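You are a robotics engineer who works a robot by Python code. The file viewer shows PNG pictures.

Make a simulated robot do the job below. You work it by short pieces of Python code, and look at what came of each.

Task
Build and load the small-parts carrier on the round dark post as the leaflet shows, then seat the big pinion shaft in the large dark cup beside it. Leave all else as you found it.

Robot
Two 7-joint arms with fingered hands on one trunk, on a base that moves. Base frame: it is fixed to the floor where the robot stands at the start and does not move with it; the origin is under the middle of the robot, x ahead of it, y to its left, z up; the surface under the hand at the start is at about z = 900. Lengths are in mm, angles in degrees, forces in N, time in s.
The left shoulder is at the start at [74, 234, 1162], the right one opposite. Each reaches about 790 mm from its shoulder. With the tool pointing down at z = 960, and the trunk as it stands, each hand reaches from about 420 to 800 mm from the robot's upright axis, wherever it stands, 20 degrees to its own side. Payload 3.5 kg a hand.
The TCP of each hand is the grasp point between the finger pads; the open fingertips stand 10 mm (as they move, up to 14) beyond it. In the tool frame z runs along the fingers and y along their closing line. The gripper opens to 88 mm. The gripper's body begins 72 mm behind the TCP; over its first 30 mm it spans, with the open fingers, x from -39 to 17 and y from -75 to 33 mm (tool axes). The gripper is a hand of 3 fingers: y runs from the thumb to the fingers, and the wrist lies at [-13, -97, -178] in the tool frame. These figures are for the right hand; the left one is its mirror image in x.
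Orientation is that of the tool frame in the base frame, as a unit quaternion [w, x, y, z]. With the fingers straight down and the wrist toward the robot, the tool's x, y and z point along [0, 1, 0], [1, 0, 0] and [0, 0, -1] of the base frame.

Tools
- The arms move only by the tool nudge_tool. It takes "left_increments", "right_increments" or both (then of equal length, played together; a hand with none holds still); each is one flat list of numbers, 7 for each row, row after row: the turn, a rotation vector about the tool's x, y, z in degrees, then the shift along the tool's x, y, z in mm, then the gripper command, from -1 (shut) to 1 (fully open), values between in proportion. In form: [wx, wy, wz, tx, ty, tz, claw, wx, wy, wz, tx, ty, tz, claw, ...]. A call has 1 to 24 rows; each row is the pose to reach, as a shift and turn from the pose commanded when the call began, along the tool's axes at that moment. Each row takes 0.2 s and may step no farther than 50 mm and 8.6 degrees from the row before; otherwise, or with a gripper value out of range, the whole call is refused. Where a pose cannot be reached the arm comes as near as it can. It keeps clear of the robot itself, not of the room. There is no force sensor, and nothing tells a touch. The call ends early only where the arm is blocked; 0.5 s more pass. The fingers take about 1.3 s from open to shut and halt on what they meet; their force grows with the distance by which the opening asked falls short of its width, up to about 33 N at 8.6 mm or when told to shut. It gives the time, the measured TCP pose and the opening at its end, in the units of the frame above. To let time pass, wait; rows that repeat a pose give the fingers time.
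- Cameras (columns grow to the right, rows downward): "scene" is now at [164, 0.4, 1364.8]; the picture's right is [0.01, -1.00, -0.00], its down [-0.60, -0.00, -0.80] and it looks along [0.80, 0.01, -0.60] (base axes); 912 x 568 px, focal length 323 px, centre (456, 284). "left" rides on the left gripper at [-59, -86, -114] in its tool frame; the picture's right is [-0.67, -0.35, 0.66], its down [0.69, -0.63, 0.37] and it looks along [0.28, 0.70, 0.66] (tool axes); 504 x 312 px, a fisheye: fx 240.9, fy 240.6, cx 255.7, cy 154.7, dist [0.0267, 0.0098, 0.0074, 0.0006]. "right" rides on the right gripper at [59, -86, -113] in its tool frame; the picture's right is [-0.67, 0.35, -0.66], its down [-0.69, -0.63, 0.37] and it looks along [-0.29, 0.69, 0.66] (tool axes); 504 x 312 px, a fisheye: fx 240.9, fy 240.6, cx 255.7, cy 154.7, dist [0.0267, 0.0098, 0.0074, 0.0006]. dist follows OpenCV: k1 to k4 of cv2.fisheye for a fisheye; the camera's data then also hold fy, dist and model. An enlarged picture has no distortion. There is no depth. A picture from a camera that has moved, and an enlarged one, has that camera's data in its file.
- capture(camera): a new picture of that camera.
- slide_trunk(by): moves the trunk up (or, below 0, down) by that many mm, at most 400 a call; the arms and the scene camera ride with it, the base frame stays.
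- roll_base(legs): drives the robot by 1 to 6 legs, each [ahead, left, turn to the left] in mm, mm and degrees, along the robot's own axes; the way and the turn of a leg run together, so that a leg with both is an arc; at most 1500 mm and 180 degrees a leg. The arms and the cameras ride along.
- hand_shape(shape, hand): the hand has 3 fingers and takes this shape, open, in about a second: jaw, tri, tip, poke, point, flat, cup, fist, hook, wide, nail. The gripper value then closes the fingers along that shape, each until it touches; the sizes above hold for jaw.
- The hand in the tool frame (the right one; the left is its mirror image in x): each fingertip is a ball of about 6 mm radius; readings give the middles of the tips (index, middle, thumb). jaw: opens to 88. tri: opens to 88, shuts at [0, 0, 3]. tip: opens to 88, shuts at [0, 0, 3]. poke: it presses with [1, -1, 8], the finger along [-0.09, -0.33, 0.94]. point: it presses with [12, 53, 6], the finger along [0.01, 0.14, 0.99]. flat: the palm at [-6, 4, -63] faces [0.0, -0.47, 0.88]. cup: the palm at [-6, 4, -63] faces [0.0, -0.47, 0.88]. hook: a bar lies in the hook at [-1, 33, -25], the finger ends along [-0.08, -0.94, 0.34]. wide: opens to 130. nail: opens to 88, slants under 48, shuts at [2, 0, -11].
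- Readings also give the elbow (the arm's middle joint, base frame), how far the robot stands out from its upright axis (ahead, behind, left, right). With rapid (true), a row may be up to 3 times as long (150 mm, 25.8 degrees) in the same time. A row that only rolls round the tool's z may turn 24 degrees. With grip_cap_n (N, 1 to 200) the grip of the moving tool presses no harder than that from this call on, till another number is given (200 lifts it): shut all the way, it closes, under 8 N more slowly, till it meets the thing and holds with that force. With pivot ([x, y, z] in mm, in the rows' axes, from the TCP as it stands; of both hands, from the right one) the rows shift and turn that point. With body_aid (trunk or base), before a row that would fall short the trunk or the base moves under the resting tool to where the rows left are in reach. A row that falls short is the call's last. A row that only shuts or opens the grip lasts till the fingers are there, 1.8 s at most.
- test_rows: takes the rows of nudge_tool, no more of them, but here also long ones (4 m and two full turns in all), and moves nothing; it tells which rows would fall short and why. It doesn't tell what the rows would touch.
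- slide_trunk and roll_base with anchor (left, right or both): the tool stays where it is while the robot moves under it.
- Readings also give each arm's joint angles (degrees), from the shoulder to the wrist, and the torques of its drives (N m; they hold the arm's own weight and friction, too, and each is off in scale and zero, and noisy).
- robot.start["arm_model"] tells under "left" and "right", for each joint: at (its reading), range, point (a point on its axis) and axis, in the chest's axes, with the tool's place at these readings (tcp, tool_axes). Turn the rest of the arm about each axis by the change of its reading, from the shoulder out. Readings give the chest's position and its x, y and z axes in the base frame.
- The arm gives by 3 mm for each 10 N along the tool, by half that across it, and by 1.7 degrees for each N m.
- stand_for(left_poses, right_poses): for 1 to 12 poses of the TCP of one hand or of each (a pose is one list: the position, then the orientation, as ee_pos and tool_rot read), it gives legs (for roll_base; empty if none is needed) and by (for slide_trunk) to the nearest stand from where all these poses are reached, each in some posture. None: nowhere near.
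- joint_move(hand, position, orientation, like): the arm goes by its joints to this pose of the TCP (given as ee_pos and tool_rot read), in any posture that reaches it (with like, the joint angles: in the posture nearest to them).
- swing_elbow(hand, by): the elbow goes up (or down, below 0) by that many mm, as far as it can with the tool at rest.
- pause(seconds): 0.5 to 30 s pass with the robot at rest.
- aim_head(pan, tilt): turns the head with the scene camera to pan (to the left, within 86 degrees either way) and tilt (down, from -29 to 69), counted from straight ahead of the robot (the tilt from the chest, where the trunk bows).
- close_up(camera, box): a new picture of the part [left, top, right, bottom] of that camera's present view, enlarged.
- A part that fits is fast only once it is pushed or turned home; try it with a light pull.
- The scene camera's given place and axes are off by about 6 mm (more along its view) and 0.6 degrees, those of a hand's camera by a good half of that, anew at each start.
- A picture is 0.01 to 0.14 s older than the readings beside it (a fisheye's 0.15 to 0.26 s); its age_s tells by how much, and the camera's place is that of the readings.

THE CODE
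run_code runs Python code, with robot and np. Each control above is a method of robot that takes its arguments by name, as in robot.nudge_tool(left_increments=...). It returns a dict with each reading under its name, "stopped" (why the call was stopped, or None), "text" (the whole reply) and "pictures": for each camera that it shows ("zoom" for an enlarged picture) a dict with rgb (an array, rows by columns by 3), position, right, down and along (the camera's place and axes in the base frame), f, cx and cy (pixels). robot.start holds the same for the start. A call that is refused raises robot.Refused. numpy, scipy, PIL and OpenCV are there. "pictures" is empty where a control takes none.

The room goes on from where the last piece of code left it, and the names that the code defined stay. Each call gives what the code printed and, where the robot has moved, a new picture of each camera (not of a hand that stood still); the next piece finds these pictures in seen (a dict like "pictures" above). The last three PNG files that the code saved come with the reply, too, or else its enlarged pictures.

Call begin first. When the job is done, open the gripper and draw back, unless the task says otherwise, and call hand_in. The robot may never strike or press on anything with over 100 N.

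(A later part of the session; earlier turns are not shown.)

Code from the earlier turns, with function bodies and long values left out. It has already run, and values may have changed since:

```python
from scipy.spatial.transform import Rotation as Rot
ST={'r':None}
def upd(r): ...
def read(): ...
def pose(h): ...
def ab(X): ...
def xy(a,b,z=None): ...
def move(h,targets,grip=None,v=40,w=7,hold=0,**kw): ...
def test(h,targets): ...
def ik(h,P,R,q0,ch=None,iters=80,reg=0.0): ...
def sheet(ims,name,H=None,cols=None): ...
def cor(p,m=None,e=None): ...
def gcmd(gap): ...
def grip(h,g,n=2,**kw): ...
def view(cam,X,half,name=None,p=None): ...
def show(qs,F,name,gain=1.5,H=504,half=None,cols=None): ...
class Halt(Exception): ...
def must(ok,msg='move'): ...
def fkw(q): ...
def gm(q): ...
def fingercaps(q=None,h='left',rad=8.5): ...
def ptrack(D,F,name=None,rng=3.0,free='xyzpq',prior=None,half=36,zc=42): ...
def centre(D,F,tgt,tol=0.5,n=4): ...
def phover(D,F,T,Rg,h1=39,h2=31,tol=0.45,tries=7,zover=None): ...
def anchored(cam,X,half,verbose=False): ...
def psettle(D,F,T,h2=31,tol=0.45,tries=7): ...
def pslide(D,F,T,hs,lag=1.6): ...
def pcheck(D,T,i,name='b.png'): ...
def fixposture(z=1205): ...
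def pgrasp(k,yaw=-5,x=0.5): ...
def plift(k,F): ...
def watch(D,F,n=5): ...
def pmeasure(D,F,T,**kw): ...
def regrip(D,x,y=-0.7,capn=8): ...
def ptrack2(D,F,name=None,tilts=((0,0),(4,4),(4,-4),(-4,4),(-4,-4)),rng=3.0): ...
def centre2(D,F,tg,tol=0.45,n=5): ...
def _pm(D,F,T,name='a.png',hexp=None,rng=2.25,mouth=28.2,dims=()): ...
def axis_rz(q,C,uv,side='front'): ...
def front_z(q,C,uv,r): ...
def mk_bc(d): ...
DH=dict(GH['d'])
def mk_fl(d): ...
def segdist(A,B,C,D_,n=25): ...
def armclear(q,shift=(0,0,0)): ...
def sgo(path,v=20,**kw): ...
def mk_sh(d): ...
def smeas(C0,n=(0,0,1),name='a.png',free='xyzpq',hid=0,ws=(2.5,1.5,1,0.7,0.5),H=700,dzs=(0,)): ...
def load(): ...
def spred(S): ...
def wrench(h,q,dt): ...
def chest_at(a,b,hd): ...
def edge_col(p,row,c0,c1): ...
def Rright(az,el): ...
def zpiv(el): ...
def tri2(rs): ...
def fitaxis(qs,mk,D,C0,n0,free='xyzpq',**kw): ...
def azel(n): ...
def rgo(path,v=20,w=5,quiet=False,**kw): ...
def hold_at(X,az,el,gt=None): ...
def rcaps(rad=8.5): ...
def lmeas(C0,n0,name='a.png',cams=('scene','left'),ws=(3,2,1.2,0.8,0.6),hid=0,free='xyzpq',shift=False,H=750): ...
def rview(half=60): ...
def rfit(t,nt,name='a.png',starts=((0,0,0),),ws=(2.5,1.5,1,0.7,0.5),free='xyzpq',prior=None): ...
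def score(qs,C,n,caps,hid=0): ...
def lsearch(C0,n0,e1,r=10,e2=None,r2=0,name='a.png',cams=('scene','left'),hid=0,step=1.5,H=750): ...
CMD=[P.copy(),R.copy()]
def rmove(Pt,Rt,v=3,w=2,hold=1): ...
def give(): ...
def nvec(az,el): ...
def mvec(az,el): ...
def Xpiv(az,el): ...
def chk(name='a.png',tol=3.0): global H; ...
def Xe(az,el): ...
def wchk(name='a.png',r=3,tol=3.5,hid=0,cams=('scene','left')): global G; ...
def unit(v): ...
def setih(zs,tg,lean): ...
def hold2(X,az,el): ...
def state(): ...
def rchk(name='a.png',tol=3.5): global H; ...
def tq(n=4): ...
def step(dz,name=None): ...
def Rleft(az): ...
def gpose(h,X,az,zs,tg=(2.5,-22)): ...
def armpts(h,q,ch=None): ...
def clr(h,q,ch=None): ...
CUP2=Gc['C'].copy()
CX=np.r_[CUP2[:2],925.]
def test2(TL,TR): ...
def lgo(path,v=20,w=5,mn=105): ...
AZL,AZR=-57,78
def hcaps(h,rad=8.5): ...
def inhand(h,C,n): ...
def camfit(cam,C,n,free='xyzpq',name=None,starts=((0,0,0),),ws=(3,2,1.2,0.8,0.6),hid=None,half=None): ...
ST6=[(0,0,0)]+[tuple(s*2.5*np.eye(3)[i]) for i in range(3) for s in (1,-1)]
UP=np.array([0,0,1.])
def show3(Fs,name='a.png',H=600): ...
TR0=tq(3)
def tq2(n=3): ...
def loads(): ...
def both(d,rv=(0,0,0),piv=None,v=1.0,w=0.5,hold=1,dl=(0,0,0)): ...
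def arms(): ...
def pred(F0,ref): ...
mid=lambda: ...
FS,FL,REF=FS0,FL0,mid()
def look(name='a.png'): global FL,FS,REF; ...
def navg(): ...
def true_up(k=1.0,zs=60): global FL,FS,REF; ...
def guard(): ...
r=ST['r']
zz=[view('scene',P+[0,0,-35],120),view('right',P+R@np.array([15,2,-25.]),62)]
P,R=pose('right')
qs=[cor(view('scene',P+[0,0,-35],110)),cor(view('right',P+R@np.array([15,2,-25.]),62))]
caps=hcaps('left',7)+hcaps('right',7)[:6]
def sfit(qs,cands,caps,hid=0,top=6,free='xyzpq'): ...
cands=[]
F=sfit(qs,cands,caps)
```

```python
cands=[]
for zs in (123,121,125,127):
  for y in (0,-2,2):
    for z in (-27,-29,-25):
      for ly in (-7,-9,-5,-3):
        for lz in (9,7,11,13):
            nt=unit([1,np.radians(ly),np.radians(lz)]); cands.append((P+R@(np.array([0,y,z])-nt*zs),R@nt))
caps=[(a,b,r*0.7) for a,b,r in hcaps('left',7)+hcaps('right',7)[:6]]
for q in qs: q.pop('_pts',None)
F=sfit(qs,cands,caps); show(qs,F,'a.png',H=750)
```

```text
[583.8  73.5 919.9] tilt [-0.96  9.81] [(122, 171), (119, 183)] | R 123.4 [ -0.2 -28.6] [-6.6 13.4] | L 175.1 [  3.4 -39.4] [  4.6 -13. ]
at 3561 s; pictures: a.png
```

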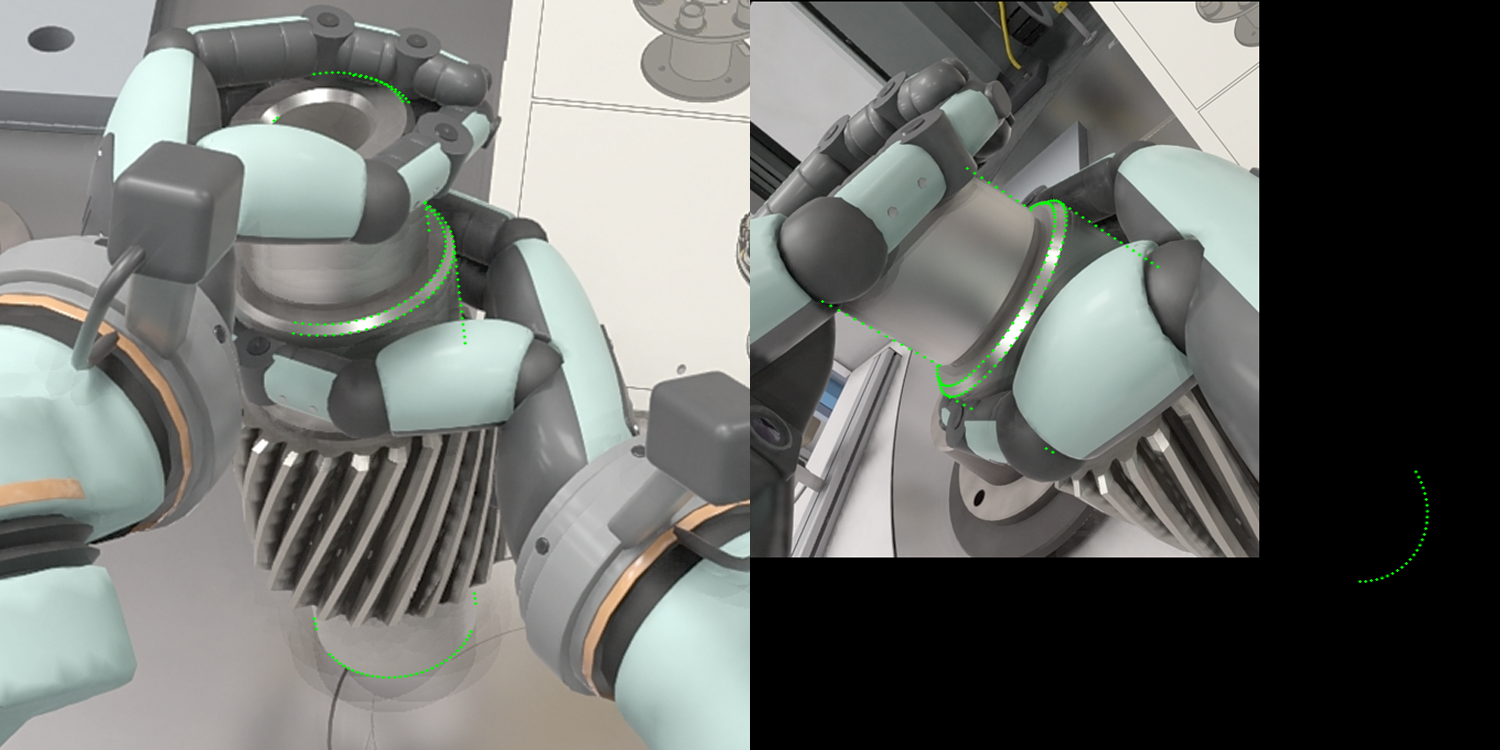

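```python
both((0,0,-7),v=1)
for g in (6,14,20,28,40,56,72):
    grip('left',gcmd(g),2); r=ST['r']; print(g,r['left_finger_gap'],r['right_fingertips'],ab(pose('right')[0]).round(1))
read(); P,R=pose('right')
qs=[cor(view('scene',P+[0,0,-35],110)),cor(view('right',P+R@np.array([15,2,-25.]),62))]
caps=[(a,b,r*0.75) for a,b,r in hcaps('left',7)+hcaps('right',7)[:6]]
def grid(zs0,y0,z0,ly0,lz0,dz=(0,-2,2),dy=(0,-2,2),dl=(0,-2,2),dm=(0,-2,2)):
    P,R=pose('right'); out=[]
    for zs in dz:
      for y in dy:
        for z in dy:
          for ly in dl:
            for lz in dm:
                nt=unit([1,np.radians(ly0+ly),np.radians(lz0+lz)]); out.append((P+R@(np.array([0,y0+y,z0+z])-nt*(zs0+zs)),R@nt))
    return out
F=sfit(qs,grid(124,0,-28.5,-7,9,dl=(0,-2,2,-4,4),dm=(0,-2,2,-4,4,-6,-8)),caps); show(qs,F,'a.png',H=750); loads()
```

```text
6 13.8 [[3.9, 17.9, 0.7], [-7.9, 14.6, 0.9], [-10.9, -17.2, -2.2]] [ 587.1  120.6 1034.6]
14 15.2 [[3.9, 17.9, 0.7], [-7.9, 14.6, 0.9], [-10.9, -17.2, -2.2]] [ 587.5  120.2 1034.4]
20 19.7 [[3.9, 17.9, 0.7], [-7.9, 14.6, 0.9], [-10.9, -17.2, -2.2]] [ 587.8  119.8 1034.1]
28 27.6 [[3.9, 17.9, 0.7], [-8.0, 14.1, 1.7], [-10.4, -16.9, -0.5]] [ 588.4  118.5 1041.1]
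40 40.8 [[3.9, 17.9, 0.7], [-8.0, 14.1, 1.7], [-10.4, -16.9, -0.5]] [ 588.6  119.3 1046.8]
56 56.7 [[3.9, 17.9, 0.7], [-8.0, 14.1, 1.7], [-10.4, -16.9, -0.5]] [ 588.3  119.  1046.8]
72 72.4 [[3.9, 17.9, 0.7], [-8.0, 14.1, 1.7], [-10.4, -16.9, -0.5]] [ 588.3  119.  1046.8]
[589.2  92.  918.8] tilt [-3.78 -1.3 ] [(266, 351), (80, 275)] | R 126.2 [ -1.1 -30.8] [-6.5  1.9] | L 166.4 [ -6.9 -21.1] [-4.3 -5.2]
  L [5.5 3.  2.3] 72.4 [[-5.3, 41.5, 3.0], [9.6, 41.4, 3.4], [-0.3, -42.7, 2.9]] 
  R [ 6.   8.3 35.8] 30.5 [[3.9, 17.9, 0.7], [-8.0, 14.1, 1.7], [-10.4, -16.9, -0.5]] sum [11.5 11.3 38.1]
at 3572 s; pictures: scene, right, left, a.png
```

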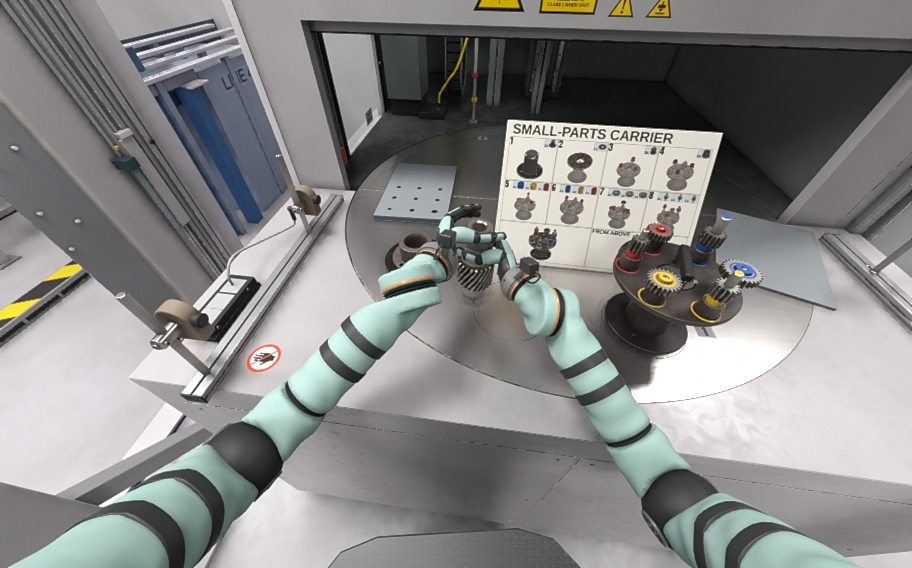

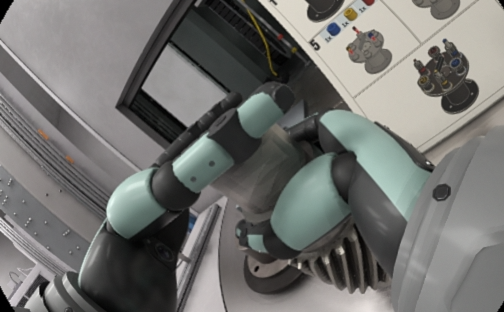

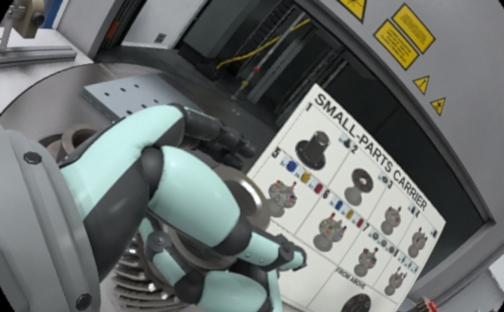

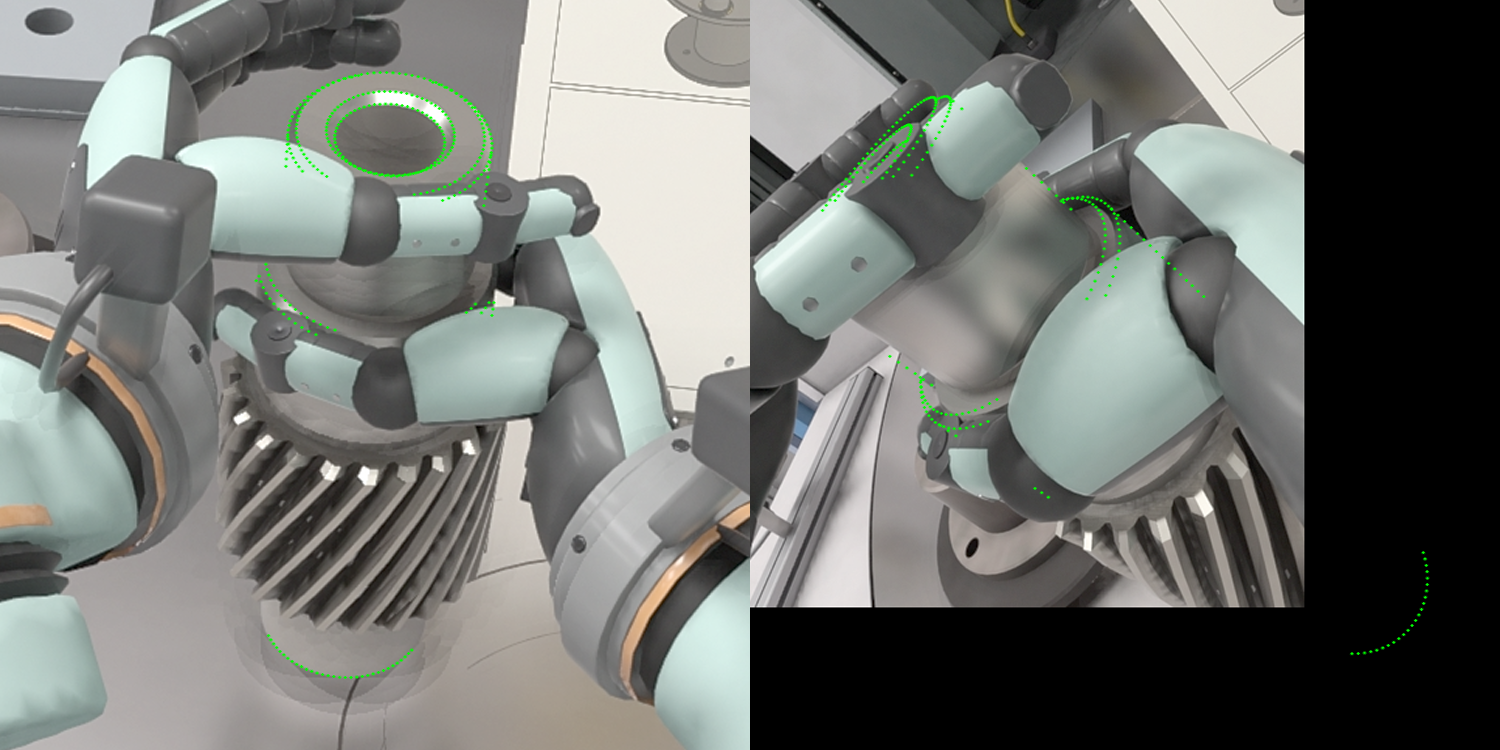

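```python
CMD[0],CMD[1]=pose('right')
P,R=pose('right'); rmove(P+[0,0,-9],R,v=1)
grip('left',1,1); P,R=pose('left'); lgo([(P-R[:,2]*30+[0,0,3],R),(P-R[:,2]*95+[0,0,8],R)],v=5)
Cp,npd=F['C']+[0,0,-9],F['n']
Fs=[camfit(c,Cp,npd,starts=ST6) for c in ('scene','left','right')]; show3(Fs); loads()
```

```text
[ 579.   99. 1089.] [39.4, 13.5, -33.0, 100.0, 7.3, -43.5, 132.5] elbow [190. 363. 982.] post 211
[ 544.  154. 1098.] [34.7, 24.2, -31.2, 111.6, 14.4, -45.8, 133.3] elbow [161. 419. 983.] post 187
scene [588.4  92.5 907.3] tilt [-3.96 -0.8 ] [(348, 416)] | R 127.9 [ -0.9 -30. ] [-6.7  1.8] | L 185.8 [-8.2 71.2] [-4.2 -5.7]
left [581.5  99.4 904.8] tilt [-0.21 -3.78] [(117, 277)] | R 130.3 [  0.5 -29.6] [-2.4 -0.3] | L 187.8 [-5.3 76.5] [-2.6 -1.2]
right [581.1  87.9 905.2] tilt [-0.49  1.02] [(136, 330)] | R 129.6 [ -0.4 -30.3] [-3.6  4.3] | L 187.3 [-4.1 72.2] [-0.2 -5.4]
  L [1.  8.8 1.5] 80.9 [[-4.5, 49.1, 1.5], [10.5, 49.3, 3.0], [0.4, -50.1, 1.0]] 
  R [ 5.9  8.3 35.7] 30.5 [[3.9, 17.9, 0.7], [-8.0, 14.1, 1.7], [-10.6, -17.1, -0.5]] sum [ 6.9 17.1 37.2]
at 3596 s; pictures: scene, right, left, a.png
```

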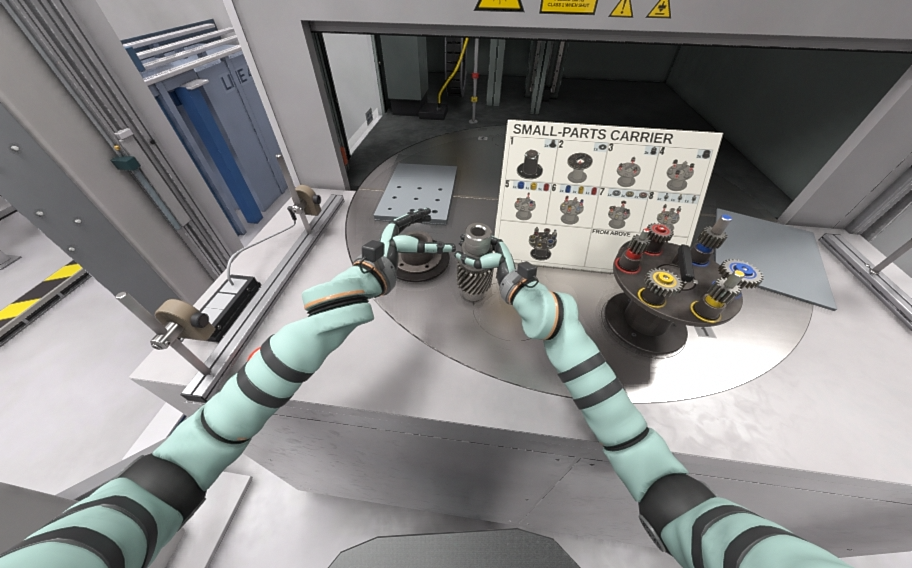

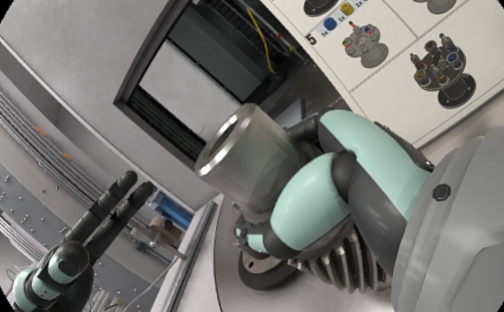

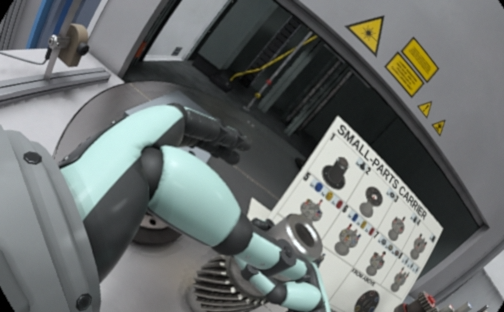

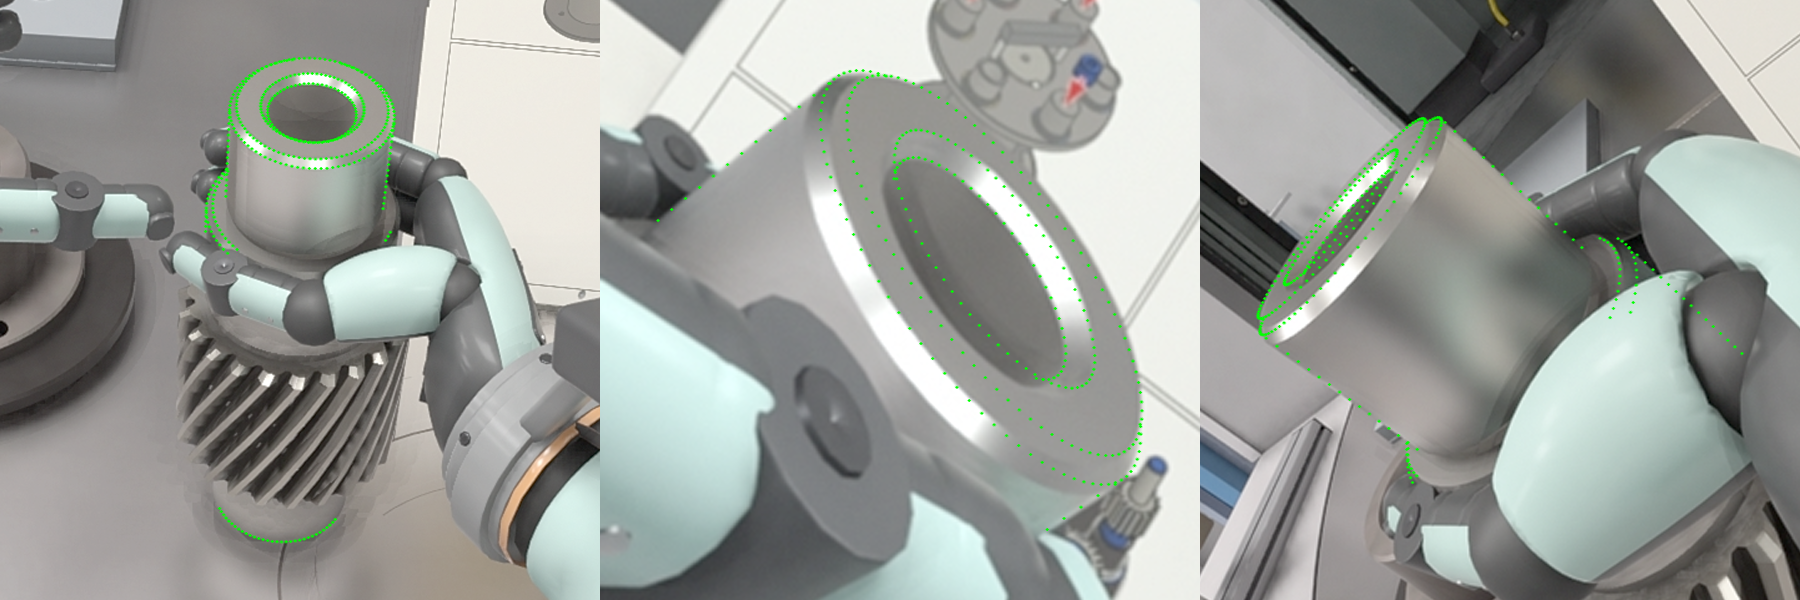

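```python
F=Fs[0]
def rturn(F,k=1.0,d=(0,0,0),zs=0):
    rv=np.cross(F['n'],UP)*k; Z=Rot.from_rotvec(rv).as_matrix(); piv=F['C']+F['n']*zs; P,R=pose('right'); rmove(piv+Z@(P-piv)+np.array(d),Z@R,v=1,w=0.4)
    return piv+Z@(F['C']-piv)+np.array(d),Z@F['n']
def rload():
    w=wrench('right',ST['r']['right_joint angles'],tq(2)-TR0)[0]; r=ST['r']; print('  R',w,r['right_finger_gap'],r['right_fingertips'],ab(pose('right')[0]).round(1)); return w
Cp,npd=rturn(F,0.8,d=(0,0,-1)); F=camfit('scene',Cp,npd,starts=ST6); rload()
for k in range(4):
    P,R=pose('right'); rmove(P+[0,0,-2],R,v=1); F=camfit('scene',F['C'],F['n'],starts=ST6); w=rload()
    if w[2]<12: break
show3([F]); arms()
```

```text
scene [589.7  92.2 907.1] tilt [-1.13 -0.27] [(341, 414)] | R 128.1 [  0.2 -31.1] [-6.9  1.3] | L 184.9 [ 1.4 75.5] [-1.5 -4.6]
  R [ 6.   8.4 35.8] 30.5 [[3.9, 17.9, 0.7], [-8.0, 14.1, 1.7], [-10.6, -17.1, -0.5]] [ 593.7  122.  1036.2]
scene [589.4  91.8 904.8] tilt [-1.14 -0.29] [(347, 418)] | R 127.7 [  0.5 -30.2] [-6.9  1.3] | L 187.3 [ 0.8 75.7] [-1.5 -4.6]
  R [ 6.1  8.2 35.7] 30.5 [[3.9, 17.9, 0.7], [-8.0, 14.1, 1.7], [-10.6, -17.1, -0.5]] [ 592.8  120.8 1033.5]
scene [589.4  91.9 904.8] tilt [-1.19 -0.05] [(342, 411)] | R 128.3 [  0.4 -30.1] [-7.   1.3] | L 187.3 [ 1.3 75. ] [-1.4 -4.9]
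  R [ 4.9  8.  28.7] 30.5 [[3.9, 17.9, 0.7], [-8.0, 14.1, 1.7], [-9.1, -17.1, -0.8]] [ 592.6  121.2 1033.9]
scene [589.3  91.8 904.6] tilt [-0.89 -0.  ] [(335, 413)] | R 128.1 [ -0.9 -29.8] [-6.6  1. ] | L 187.8 [ 2.4 75.5] [-1.  -4.6]
  R [ 3.7  7.8 20.1] 30.4 [[3.9, 17.9, 0.7], [-9.0, 14.3, 0.8], [-9.2, -17.5, -1.1]] [ 594.4  120.9 1033.5]
scene [589.4  91.8 904.6] tilt [-1.08 -0.02] [(340, 417)] | R 126.6 [ -0.6 -30.9] [-6.7  1. ] | L 187.8 [ 2.  75.3] [-1.2 -4.7]
  R [ 1.9  6.3 14.9] 30.4 [[3.9, 17.9, 0.7], [-9.0, 14.3, 0.8], [-9.2, -17.5, -1.1]] [ 593.9  121.9 1031.8]
 left [ 543.3  153.7 1097.8] elb [160. 417. 983.] clr 189 edge 147 right [ 593.9  121.9 1031.8] elb [ 229. -187.  947.] clr 135 edge 70 rel [-63.3  83.1  30.3]
at 3632 s; pictures: scene, right, a.png
```

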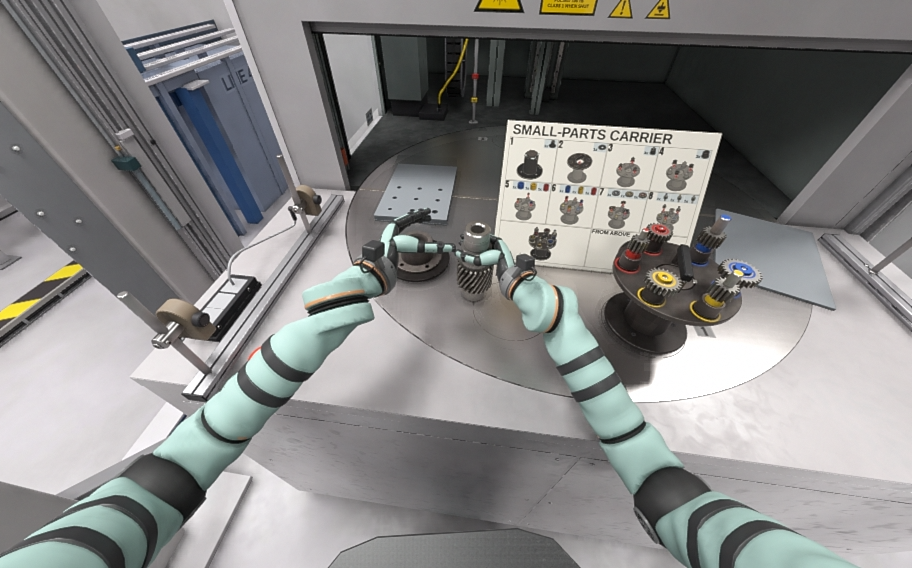

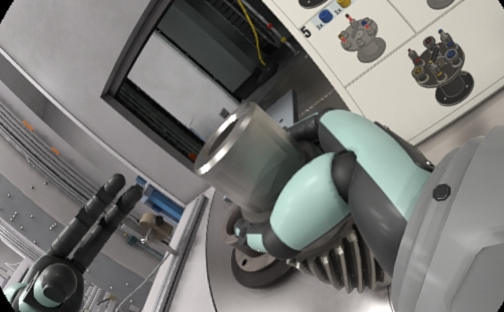

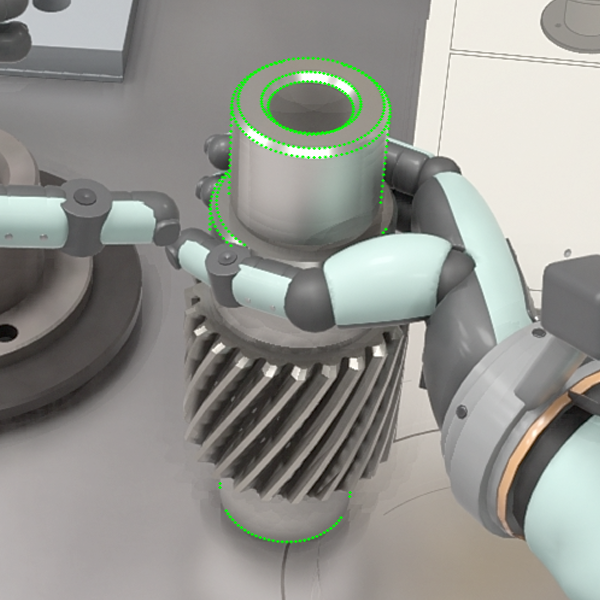

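```python
P,R=pose('right'); rmove(P+xy(1.2,0,-1.5),R,v=1); rload()
for g in (24,29,34,40,48,60): grip('right',gcmd(g),2)
rload(); TR0=tq(3)
Fs=[camfit(c,F['C'],UP,starts=ST6,free='xyz') for c in ('scene','left','right')]; show3(Fs); F=camfit('scene',F['C'],UP,starts=ST6)
print(ST['r']['right_joint angles'])
```

```text
R [ 1.3  6.7 12.1] 30.5 [[5.2, 18.0, 1.4], [-7.4, 13.6, 1.0], [-9.3, -17.8, -0.9]] [ 594.1  121.3 1032.1]
  R [4.8 7.2 1.1] 61.8 [[5.0, 38.5, 2.9], [-8.6, 35.5, 3.3], [0.3, -37.8, 3.7]] [ 593.4  120.9 1026.5]
scene [589.   91.6 904.6] tilt [0. 0.] [(369, 461)] | R 120.8 [  1.6 -29.5] [-6.1  1.8] | L 187.7 [ 5.5 76.4] [-0.3 -4.1]
left [590.8  91.  902.8] tilt [0. 0.] [(255, 285)] | R 122.3 [  3.5 -29.8] [-6.1  1.8] | L 189.4 [ 6.7 78. ] [-0.3 -4.1]
right [590.6  92.1 903.5] tilt [0. 0.] [(284, 366)] | R 121.7 [  3.1 -28.7] [-6.1  1.8] | L 188.8 [ 7.1 76.9] [-0.3 -4.1]
scene [589.3  91.7 904.2] tilt [ 0.09 -0.02] [(369, 457)] | R 121.1 [  2.1 -29.3] [-6.   1.8] | L 188.1 [ 6.  76.7] [-0.2 -4. ]
[26.8, 11.8, -16.2, 93.6, -153.7, 26.4, -104.1]
at 3658 s; pictures: scene, right, a.png
```

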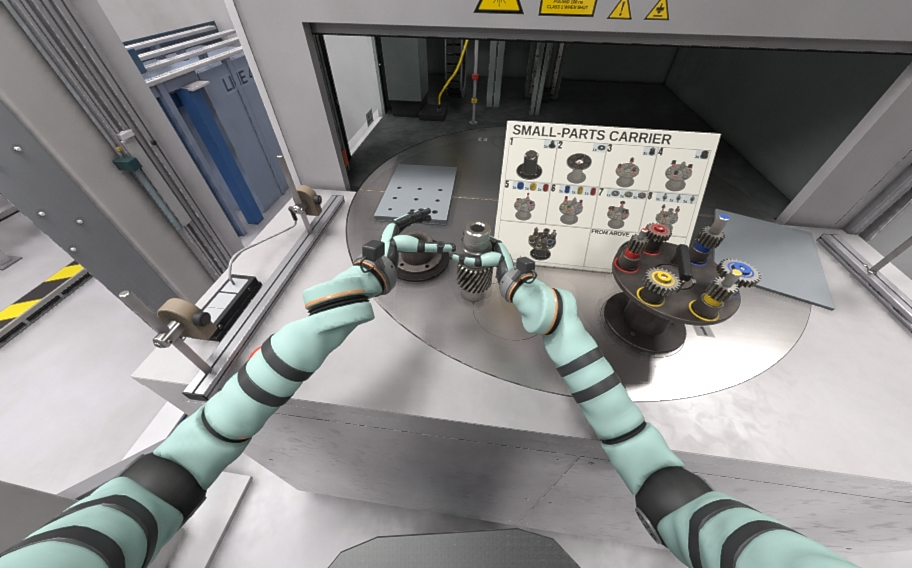

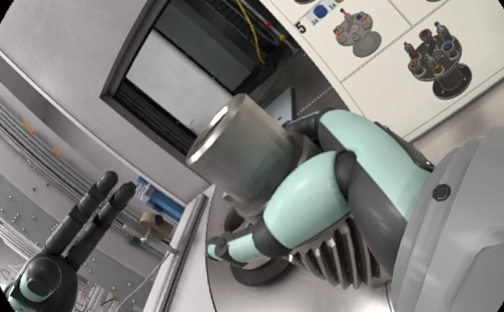

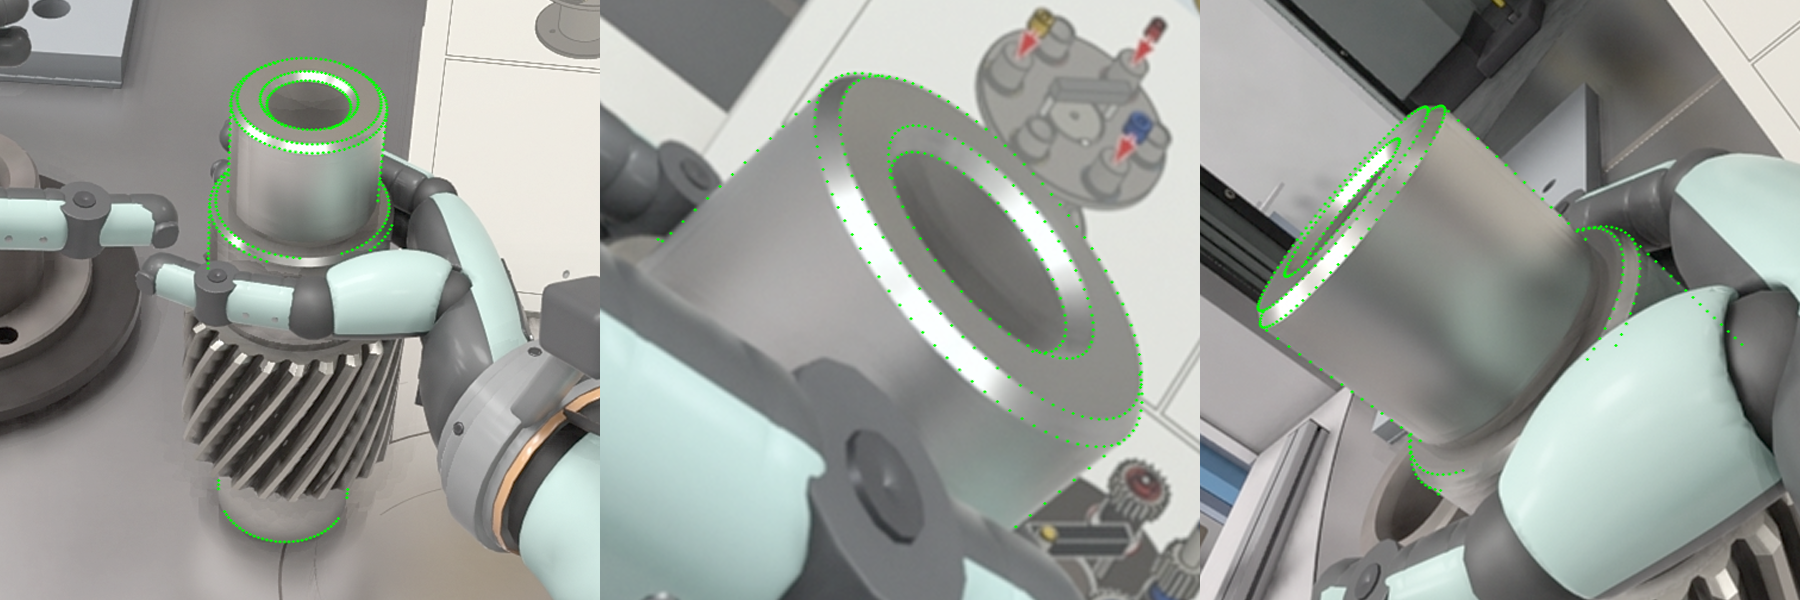

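```python
SHH=(Fs[1]['C']+Fs[2]['C'])/2; SH=Fs[0]['C'].copy()
def rpose(X,zs,tg,roll=-5):
    R=Rright(AZR,90)@Rot.from_euler('z',-roll,degrees=True).as_matrix(); return X+[0,0,zs]-R@np.r_[0,tg],R
Pt,Rt=rpose(SHH,122,(2.0,-29)); print(np.degrees((Rt.T@UP)[1:]))
CMD[0],CMD[1]=pose('right')
rmove(*rpose(SHH,123,(2.0,-12)),v=2,w=1); print(robot.swing_elbow(hand='right',by=45)['text'][-300:]); read(); print(ST['r']['right_joint angles']); arms()
print(test2([gpose('left',X,AZL,153,(0,-1)) for X in (SH+[0,0,72],CX+[0,0,55],CX)],[rpose(X,122,(2,-29),-9) for X in (SH+[0,0,72],CX+[0,0,55],CX)]))
```

```text
[-4.99 -0.  ]
he arm can: row 1
trunk travel left (down, up): [-289.0, 166.0]
robot x, y, heading: [16.4, 52.3, -5.2]
stands out: [640.0, 256.0, 399.0, 390.0]
chest position: [9.5, 52.9, 1213.1]
chest axes: [[0.9933, -0.086, -0.0771], [0.0863, 0.9963, 0.0004], [0.0768, -0.007, 0.997]]
head pan, tilt: [-3.0, 42.1]
[27.7, 20.1, -21.6, 95.4, -160.0, 23.6, -89.8]
 left [ 541.6  155.1 1098.3] elb [158. 417. 984.] clr 190 edge 149 right [ 593.   104.7 1026. ] elb [ 239. -227.  960.] clr 117 edge 75 rel [-64.1 101.7  36.6]
right hand would fall short: row 1, 2 (row 1: joint 5 at its end (1 is at the shoulder); short by 3.0 mm and 0.0 degrees; another posture of the arm reaches the last pose; with body_aid the robot looks for a place from which the rows are in reach)
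left fingertips at the last pose, as now bent (base frame): [[762.0, 57.0, 1082.0], [763.0, 57.0, 1067.0], [668.0, 28.0, 1077.0]]
right fingertips at the last pose, as now bent (base frame): [[757.0, 60.0, 1046.0], [755.0, 60.0, 1032.0], [692.0, 92.0, 1053.0]]
at 3667 s; pictures: scene, right
```

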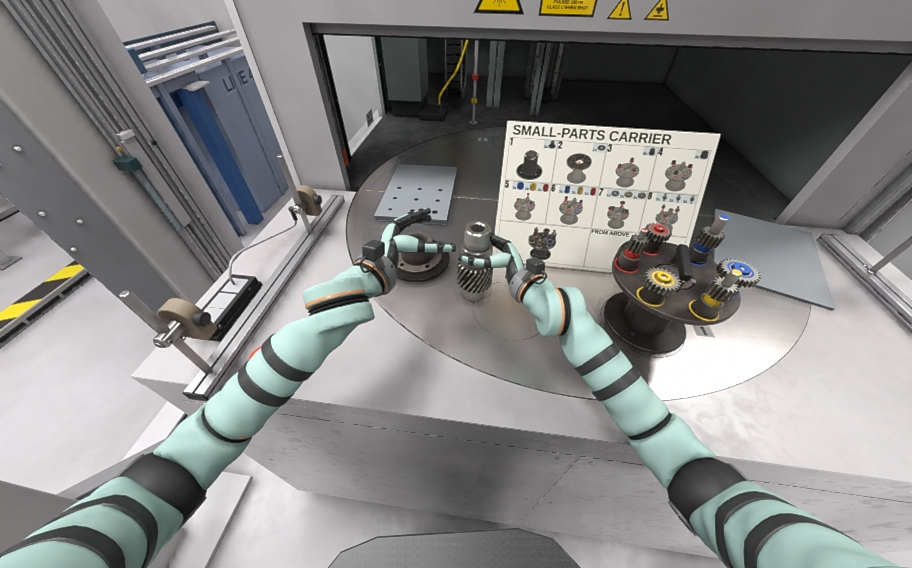

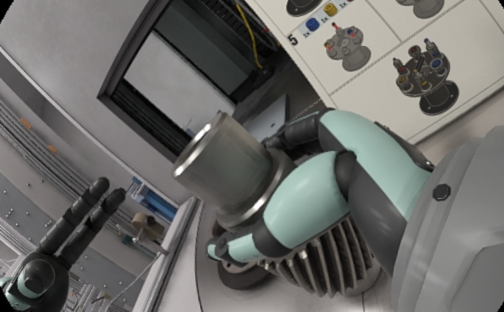

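```python
def edge(h,q):
    W=armpts(h,q); return round(segdist(W[3],W[5],xy(316,-400,903),xy(316,600,903),n=90))
qn=np.array(ST['r']['right_joint angles'])
for AZR in (70,78,86,93):
  for nm,q in (('same',qn),('flip',qn*[1,1,1,1,1,-1,1]+[0,0,0,0,180,0,180])):
    s=''
    for X,ro in ((SH,-5),(SH+[0,0,75],-8),((SH+CX)/2*[1,1,0]+[0,0,980],-8),(CX+[0,0,55],-8),(CX,-8)):
        q,e=ik('right',*rpose(X,122,(2,-29),ro),q); s+=' | e%.0f q4-7 %s z%d ed%d c%d'%(e,q[3:].round().astype(int).tolist(),armpts('right',q)[3][2],edge('right',q),clr('right',q))
    print(AZR,nm,s)
AZR=78
```

```text
70 same  | e0 q4-7 [95, -161, 38, -137] z942 ed78 c160 | e25 q4-7 [99, -161, 50, -145] z963 ed104 c146 | e23 q4-7 [80, -161, 38, -140] z997 ed114 c198 | e15 q4-7 [53, -161, 22, -136] z1059 ed160 c241 | e1 q4-7 [49, -161, 16, -133] z1047 ed145 c245
70 flip  | e0 q4-7 [95, 20, -30, 100] z938 ed70 c159 | e0 q4-7 [103, 25, -49, 107] z952 ed89 c159 | e0 q4-7 [84, 16, -40, 106] z987 ed98 c193 | e0 q4-7 [57, 4, -25, 108] z1047 ed145 c220 | e0 q4-7 [49, -1, -14, 106] z1039 ed137 c222
78 same  | e0 q4-7 [93, -161, 24, -91] z958 ed74 c128 | e4 q4-7 [100, -161, 48, -112] z957 ed85 c131 | e6 q4-7 [81, -161, 40, -115] z991 ed98 c169 | e0 q4-7 [56, -160, 27, -114] z1050 ed148 c206 | e0 q4-7 [47, -144, 15, -119] z1044 ed142 c200
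78 flip  | e0 q4-7 [93, 32, -25, 100] z957 ed73 c128 | e0 q4-7 [101, 37, -44, 109] z970 ed86 c128 | e0 q4-7 [83, 31, -36, 106] z1000 ed100 c153 | e0 q4-7 [56, 27, -22, 103] z1058 ed156 c179 | e0 q4-7 [48, 27, -11, 99] z1052 ed150 c181
86 same  | e0 q4-7 [90, -142, 15, -90] z995 ed97 c95 | e0 q4-7 [99, -148, 33, -89] z1007 ed107 c92 | e0 q4-7 [80, -147, 27, -90] z1032 ed130 c112 | e0 q4-7 [52, -129, 13, -95] z1091 ed193 c138 | e0 q4-7 [43, -106, -6, -89] z1108 ed211 c134
86 flip  | e0 q4-7 [90, 45, -15, 97] z995 ed97 c95 | e0 q4-7 [99, 49, -34, 107] z1005 ed105 c94 | e0 q4-7 [80, 47, -28, 103] z1031 ed129 c113 | e0 q4-7 [52, 56, -12, 94] z1093 ed196 c136 | e0 q4-7 [43, 66, 5, 92] z1105 ed208 c135
93 same  | e0 q4-7 [87, -120, -1, -87] z1056 ed151 c63 | e0 q4-7 [95, -126, 21, -91] z1053 ed151 c64 | e0 q4-7 [76, -119, 15, -96] z1077 ed179 c78 | e0 q4-7 [46, -79, 16, -144] z1106 ed209 c130 | e1 q4-7 [36, -90, 27, -169] z1076 ed175 c165
93 flip  | e0 q4-7 [87, 58, 1, 94] z1056 ed151 c63 | e0 q4-7 [95, 63, -20, 101] z1056 ed154 c63 | e0 q4-7 [76, 68, -14, 94] z1082 ed184 c76 | e0 q4-7 [47, 74, 17, 113] z1190 ed292 c120 | e0 q4-7 [36, 68, 26, 118] z1157 ed254 c136
at 3667 s; pictures: none, as the robot has not moved
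```

```python
AZR=85; CMD[0],CMD[1]=pose('right')
rmove(*rpose(SHH,123,(2.0,-12)),v=2,w=1); print(ST['r']['right_joint angles']); arms()
Xa=SH+[0,0,75]; Xb=CX+[0,0,55]; way=[SH+[0,0,25],SH+[0,0,50],Xa]+[Xa+(Xb-Xa)*t for t in np.linspace(0,1,8)[1:]]+[CX+[0,0,30],CX-[0,0,6]]
print(test2([gpose('left',X,AZL,153,(0,-1)) for X in way],[rpose(X,122,(2,-29),-9) for X in way]))
```

```text
[31.7, 28.6, -27.8, 93.0, -139.0, 18.0, -97.6]
 left [ 541.6  155.  1098.3] elb [158. 417. 984.] clr 190 edge 149 right [ 590.   100.7 1024.5] elb [ 263. -259.  986.] clr 90 edge 91 rel [-61.1 105.5  38.1]
every row is in reach
left fingertips at the last pose, as now bent (base frame): [[762.0, 57.0, 1076.0], [763.0, 57.0, 1061.0], [668.0, 28.0, 1071.0]]
right fingertips at the last pose, as now bent (base frame): [[755.0, 68.0, 1043.0], [753.0, 68.0, 1029.0], [687.0, 92.0, 1049.0]]
at 3673 s; pictures: scene, right
```

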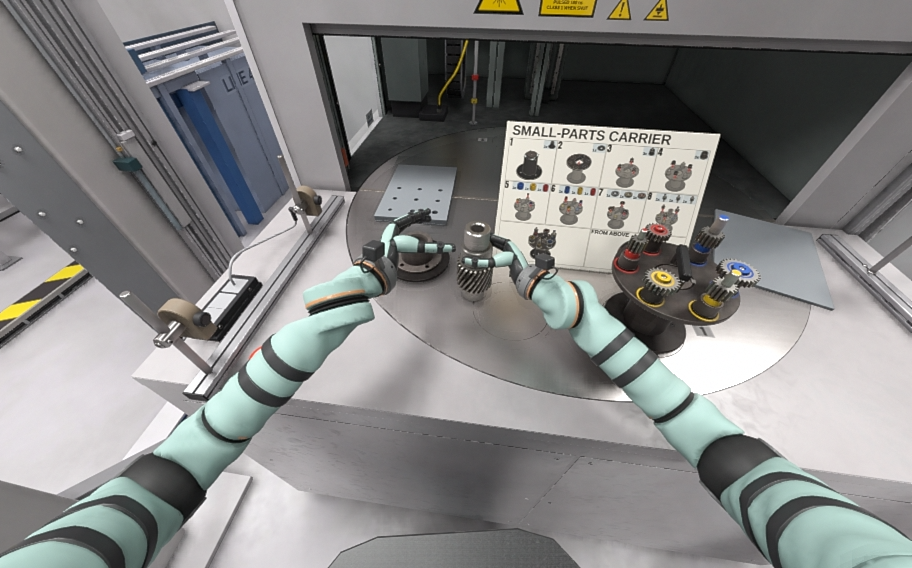

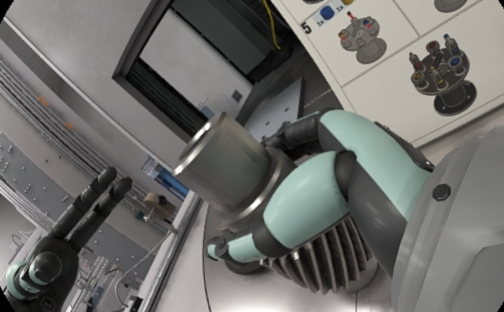

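```python
rmove(*rpose(SHH,122.5,(2.0,-22)),v=1.5,w=1); rmove(*rpose(SHH,122,(2.0,-28.5)),v=1,w=1)
F=camfit('scene',SH,UP,starts=ST6); must(np.abs(F['n'][:2]).max()<0.02,'tilted'); TR0=tq(3)
grip('right',gcmd(46),1); grip('right',-1,2,grip_cap_n=5); rload(); grip('right',-1,4,grip_cap_n=200); rload()
F=camfit('scene',SH,UP,starts=ST6); Fr=camfit('right',SHH,UP,starts=ST6,free='xyz'); show3([F,Fr],H=700); arms()
```

```text
Traceback (most recent call last):
  File "code276", line 1, in <module>
    rmove(*rpose(SHH,122.5,(2.0,-22)),v=1.5,w=1); rmove(*rpose(SHH,122,(2.0,-28.5)),v=1,w=1)
    ~~~~~^^^^^^^^^^^^^^^^^^^^^^^^^^^^^^^^^^^^^^^
  File "code217", line 7, in rmove
    e=ab(ST['r']['right_elbow']); must(e[2]>985 or e[0]<235,'elbow low')
                                  ~~~~^^^^^^^^^^^^^^^^^^^^^^^^^^^^^^^^^^
  File "code72", line 7, in must
    if not ok: raise Halt(msg)
               ^^^^^^^^^^^^^^^
Halt: elbow low
at 3679 s; pictures: scene, right
```

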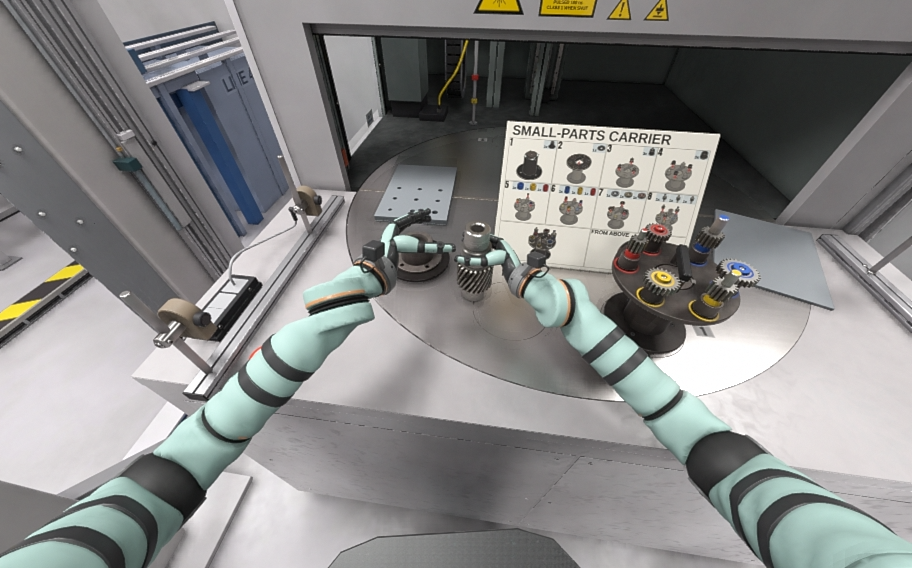

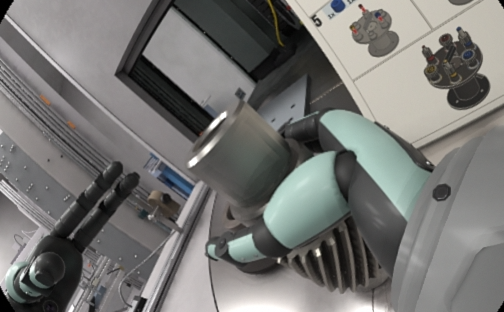

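```python
def rmove(Pt,Rt,v=3,w=2,hold=1):
    Pm,Rm=pose('right'); t=test('right',[(Pt,Rt)]).split('\n')[0]; must(t.startswith('every'),t)
    ok=move('right',[(Pt,Rt)],v=v,w=w,hold=hold); CMD[0]=CMD[0]+CMD[1]@(Rm.T@(Pt-Pm)); CMD[1]=CMD[1]@(Rm.T@Rt); must(ok,'move'); read()
    q=ST['r']['right_joint angles']; must(edge('right',q)>68 and clr('right',q)>78,'clearance')
arms()
rmove(*rpose(SHH,122,(2.0,-28.5)),v=1,w=1)
F=camfit('scene',SH,UP,starts=ST6); must(np.abs(F['n'][:2]).max()<0.02,'tilted'); TR0=tq(3)
grip('right',gcmd(46),1); grip('right',-1,2,grip_cap_n=5); rload(); grip('right',-1,4,grip_cap_n=200); rload()
F=camfit('scene',SH,UP,starts=ST6); Fr=camfit('right',SHH,UP,starts=ST6,free='xyz'); show3([F,Fr],H=700); arms()
```

```text
left [ 541.6  155.  1098.3] elb [158. 417. 984.] clr 190 edge 149 right [ 589.6  114.7 1028. ] elb [ 266. -247.  984.] clr 99 edge 88 rel [-60.7  91.5  34.6]
scene [589.2  91.7 904.1] tilt [ 0.09 -0.02] [(365, 460)] | R 119.6 [ -1.6 -29.7] [-5.2  0.2] | L 188.5 [ 5.7 79.4] [-0.2 -4. ]
  R [-0.7 -0.1  0. ] 35.5 [[5.1, 30.4, 3.2], [-8.8, 15.8, 2.7], [-0.3, -24.2, 1.7]] [ 593.6  121.1 1023.7]
  R [-0.3 -3.7  1.8] 30.3 [[4.6, 19.7, 0.6], [-7.4, 12.6, 1.2], [0.6, -18.6, -0.1]] [ 592.8  121.3 1024.2]
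scene [589.   91.5 904.4] tilt [ 0.06 -0.03] [(347, 431)] | R 119.9 [ -1. -30.] [-5.   0.1] | L 188.1 [ 4.8 79.9] [-0.2 -4.1]
right [590.5  92.  902. ] tilt [0. 0.] [(254, 339)] | R 122.1 [  0.3 -29.4] [-5.1  0.1] | L 190.4 [ 6.2 80.2] [-0.3 -4.1]
 left [ 541.8  155.7 1098.2] elb [158. 417. 983.] clr 190 edge 148 right [ 592.8  121.3 1024.2] elb [ 265. -239.  981.] clr 104 edge 85 rel [-63.8  85.7  38.3]
at 3700 s; pictures: scene, right, a.png
```

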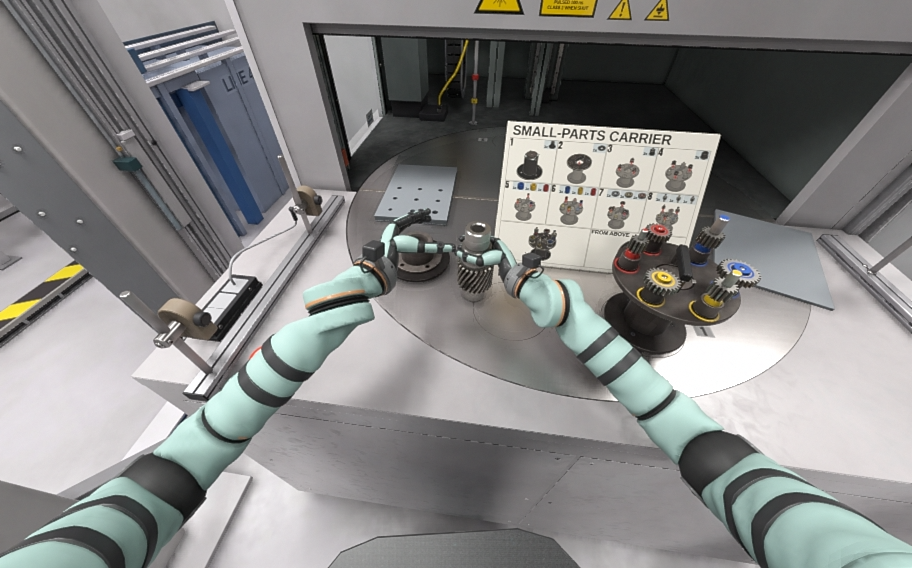

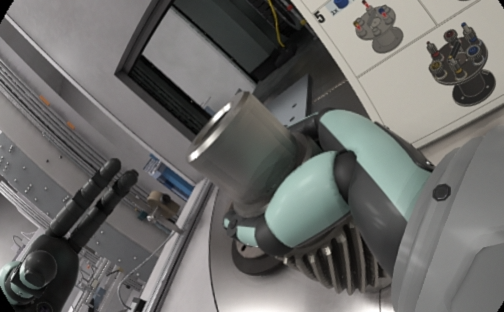

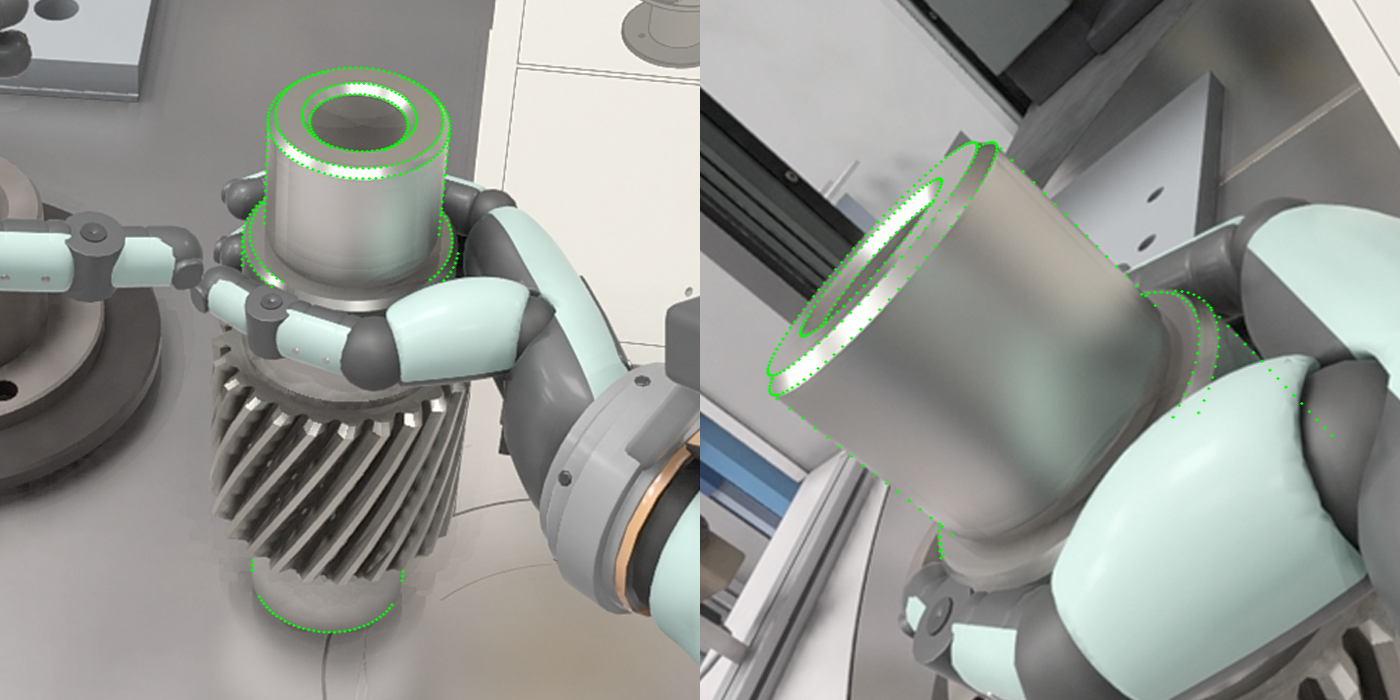

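```python
grip('left',gcmd(68),2)
lgo([gpose('left',SHH,AZL,158,(0,60))],v=4,w=1); lgo([gpose('left',SHH,AZL,155,(0,20))],v=4,w=1)
FL=camfit('left',SHH,UP,starts=ST6,free='xyz')
lgo([gpose('left',FL['C'],AZL,154,(0.3,-0.5))],v=2,w=1); read()
FL=camfit('left',SHH,UP,starts=ST6,free='xyz'); FS=camfit('scene',SH,UP,starts=ST6); show3([FS,FL],H=750); print(ST['r']['left_fingertips'])
```

```text
[ 558.  141. 1060.] [31.4, 17.8, -31.1, 102.0, 3.8, -32.0, 130.7] elbow [147. 387. 963.] post 212
[ 581.  108. 1060.] [34.6, 11.0, -30.9, 94.7, -1.1, -30.3, 130.5] elbow [167. 352. 964.] post 229
left [592.3  88.  901. ] tilt [0. 0.] [(238, 273)] | R 122.7 [  3.  -33.6] [-4.9  0.4] | L 159.3 [-1.  22.8] [0.  0.2]
[ 590.   91. 1055.] [36.2, 7.6, -31.3, 90.0, -5.2, -28.6, 131.8] elbow [173. 333. 969.] post 242
left [590.7  91.  902.5] tilt [0. 0.] [(223, 274)] | R 121.4 [  1.2 -30.9] [-4.9  0.4] | L 152.4 [ 0.3 -0.2] [0.  0.2]
scene [588.7  91.5 904.6] tilt [-0.   -0.02] [(330, 392)] | R 119.5 [ -0.9 -30.6] [-4.9  0.3] | L 150.3 [-1.2 -1.7] [0.  0.2]
[[-5.5, 38.9, 3.4], [10.0, 39.4, 3.2], [0.4, -41.9, 1.4]]
at 3712 s; pictures: scene, left, a.png
```

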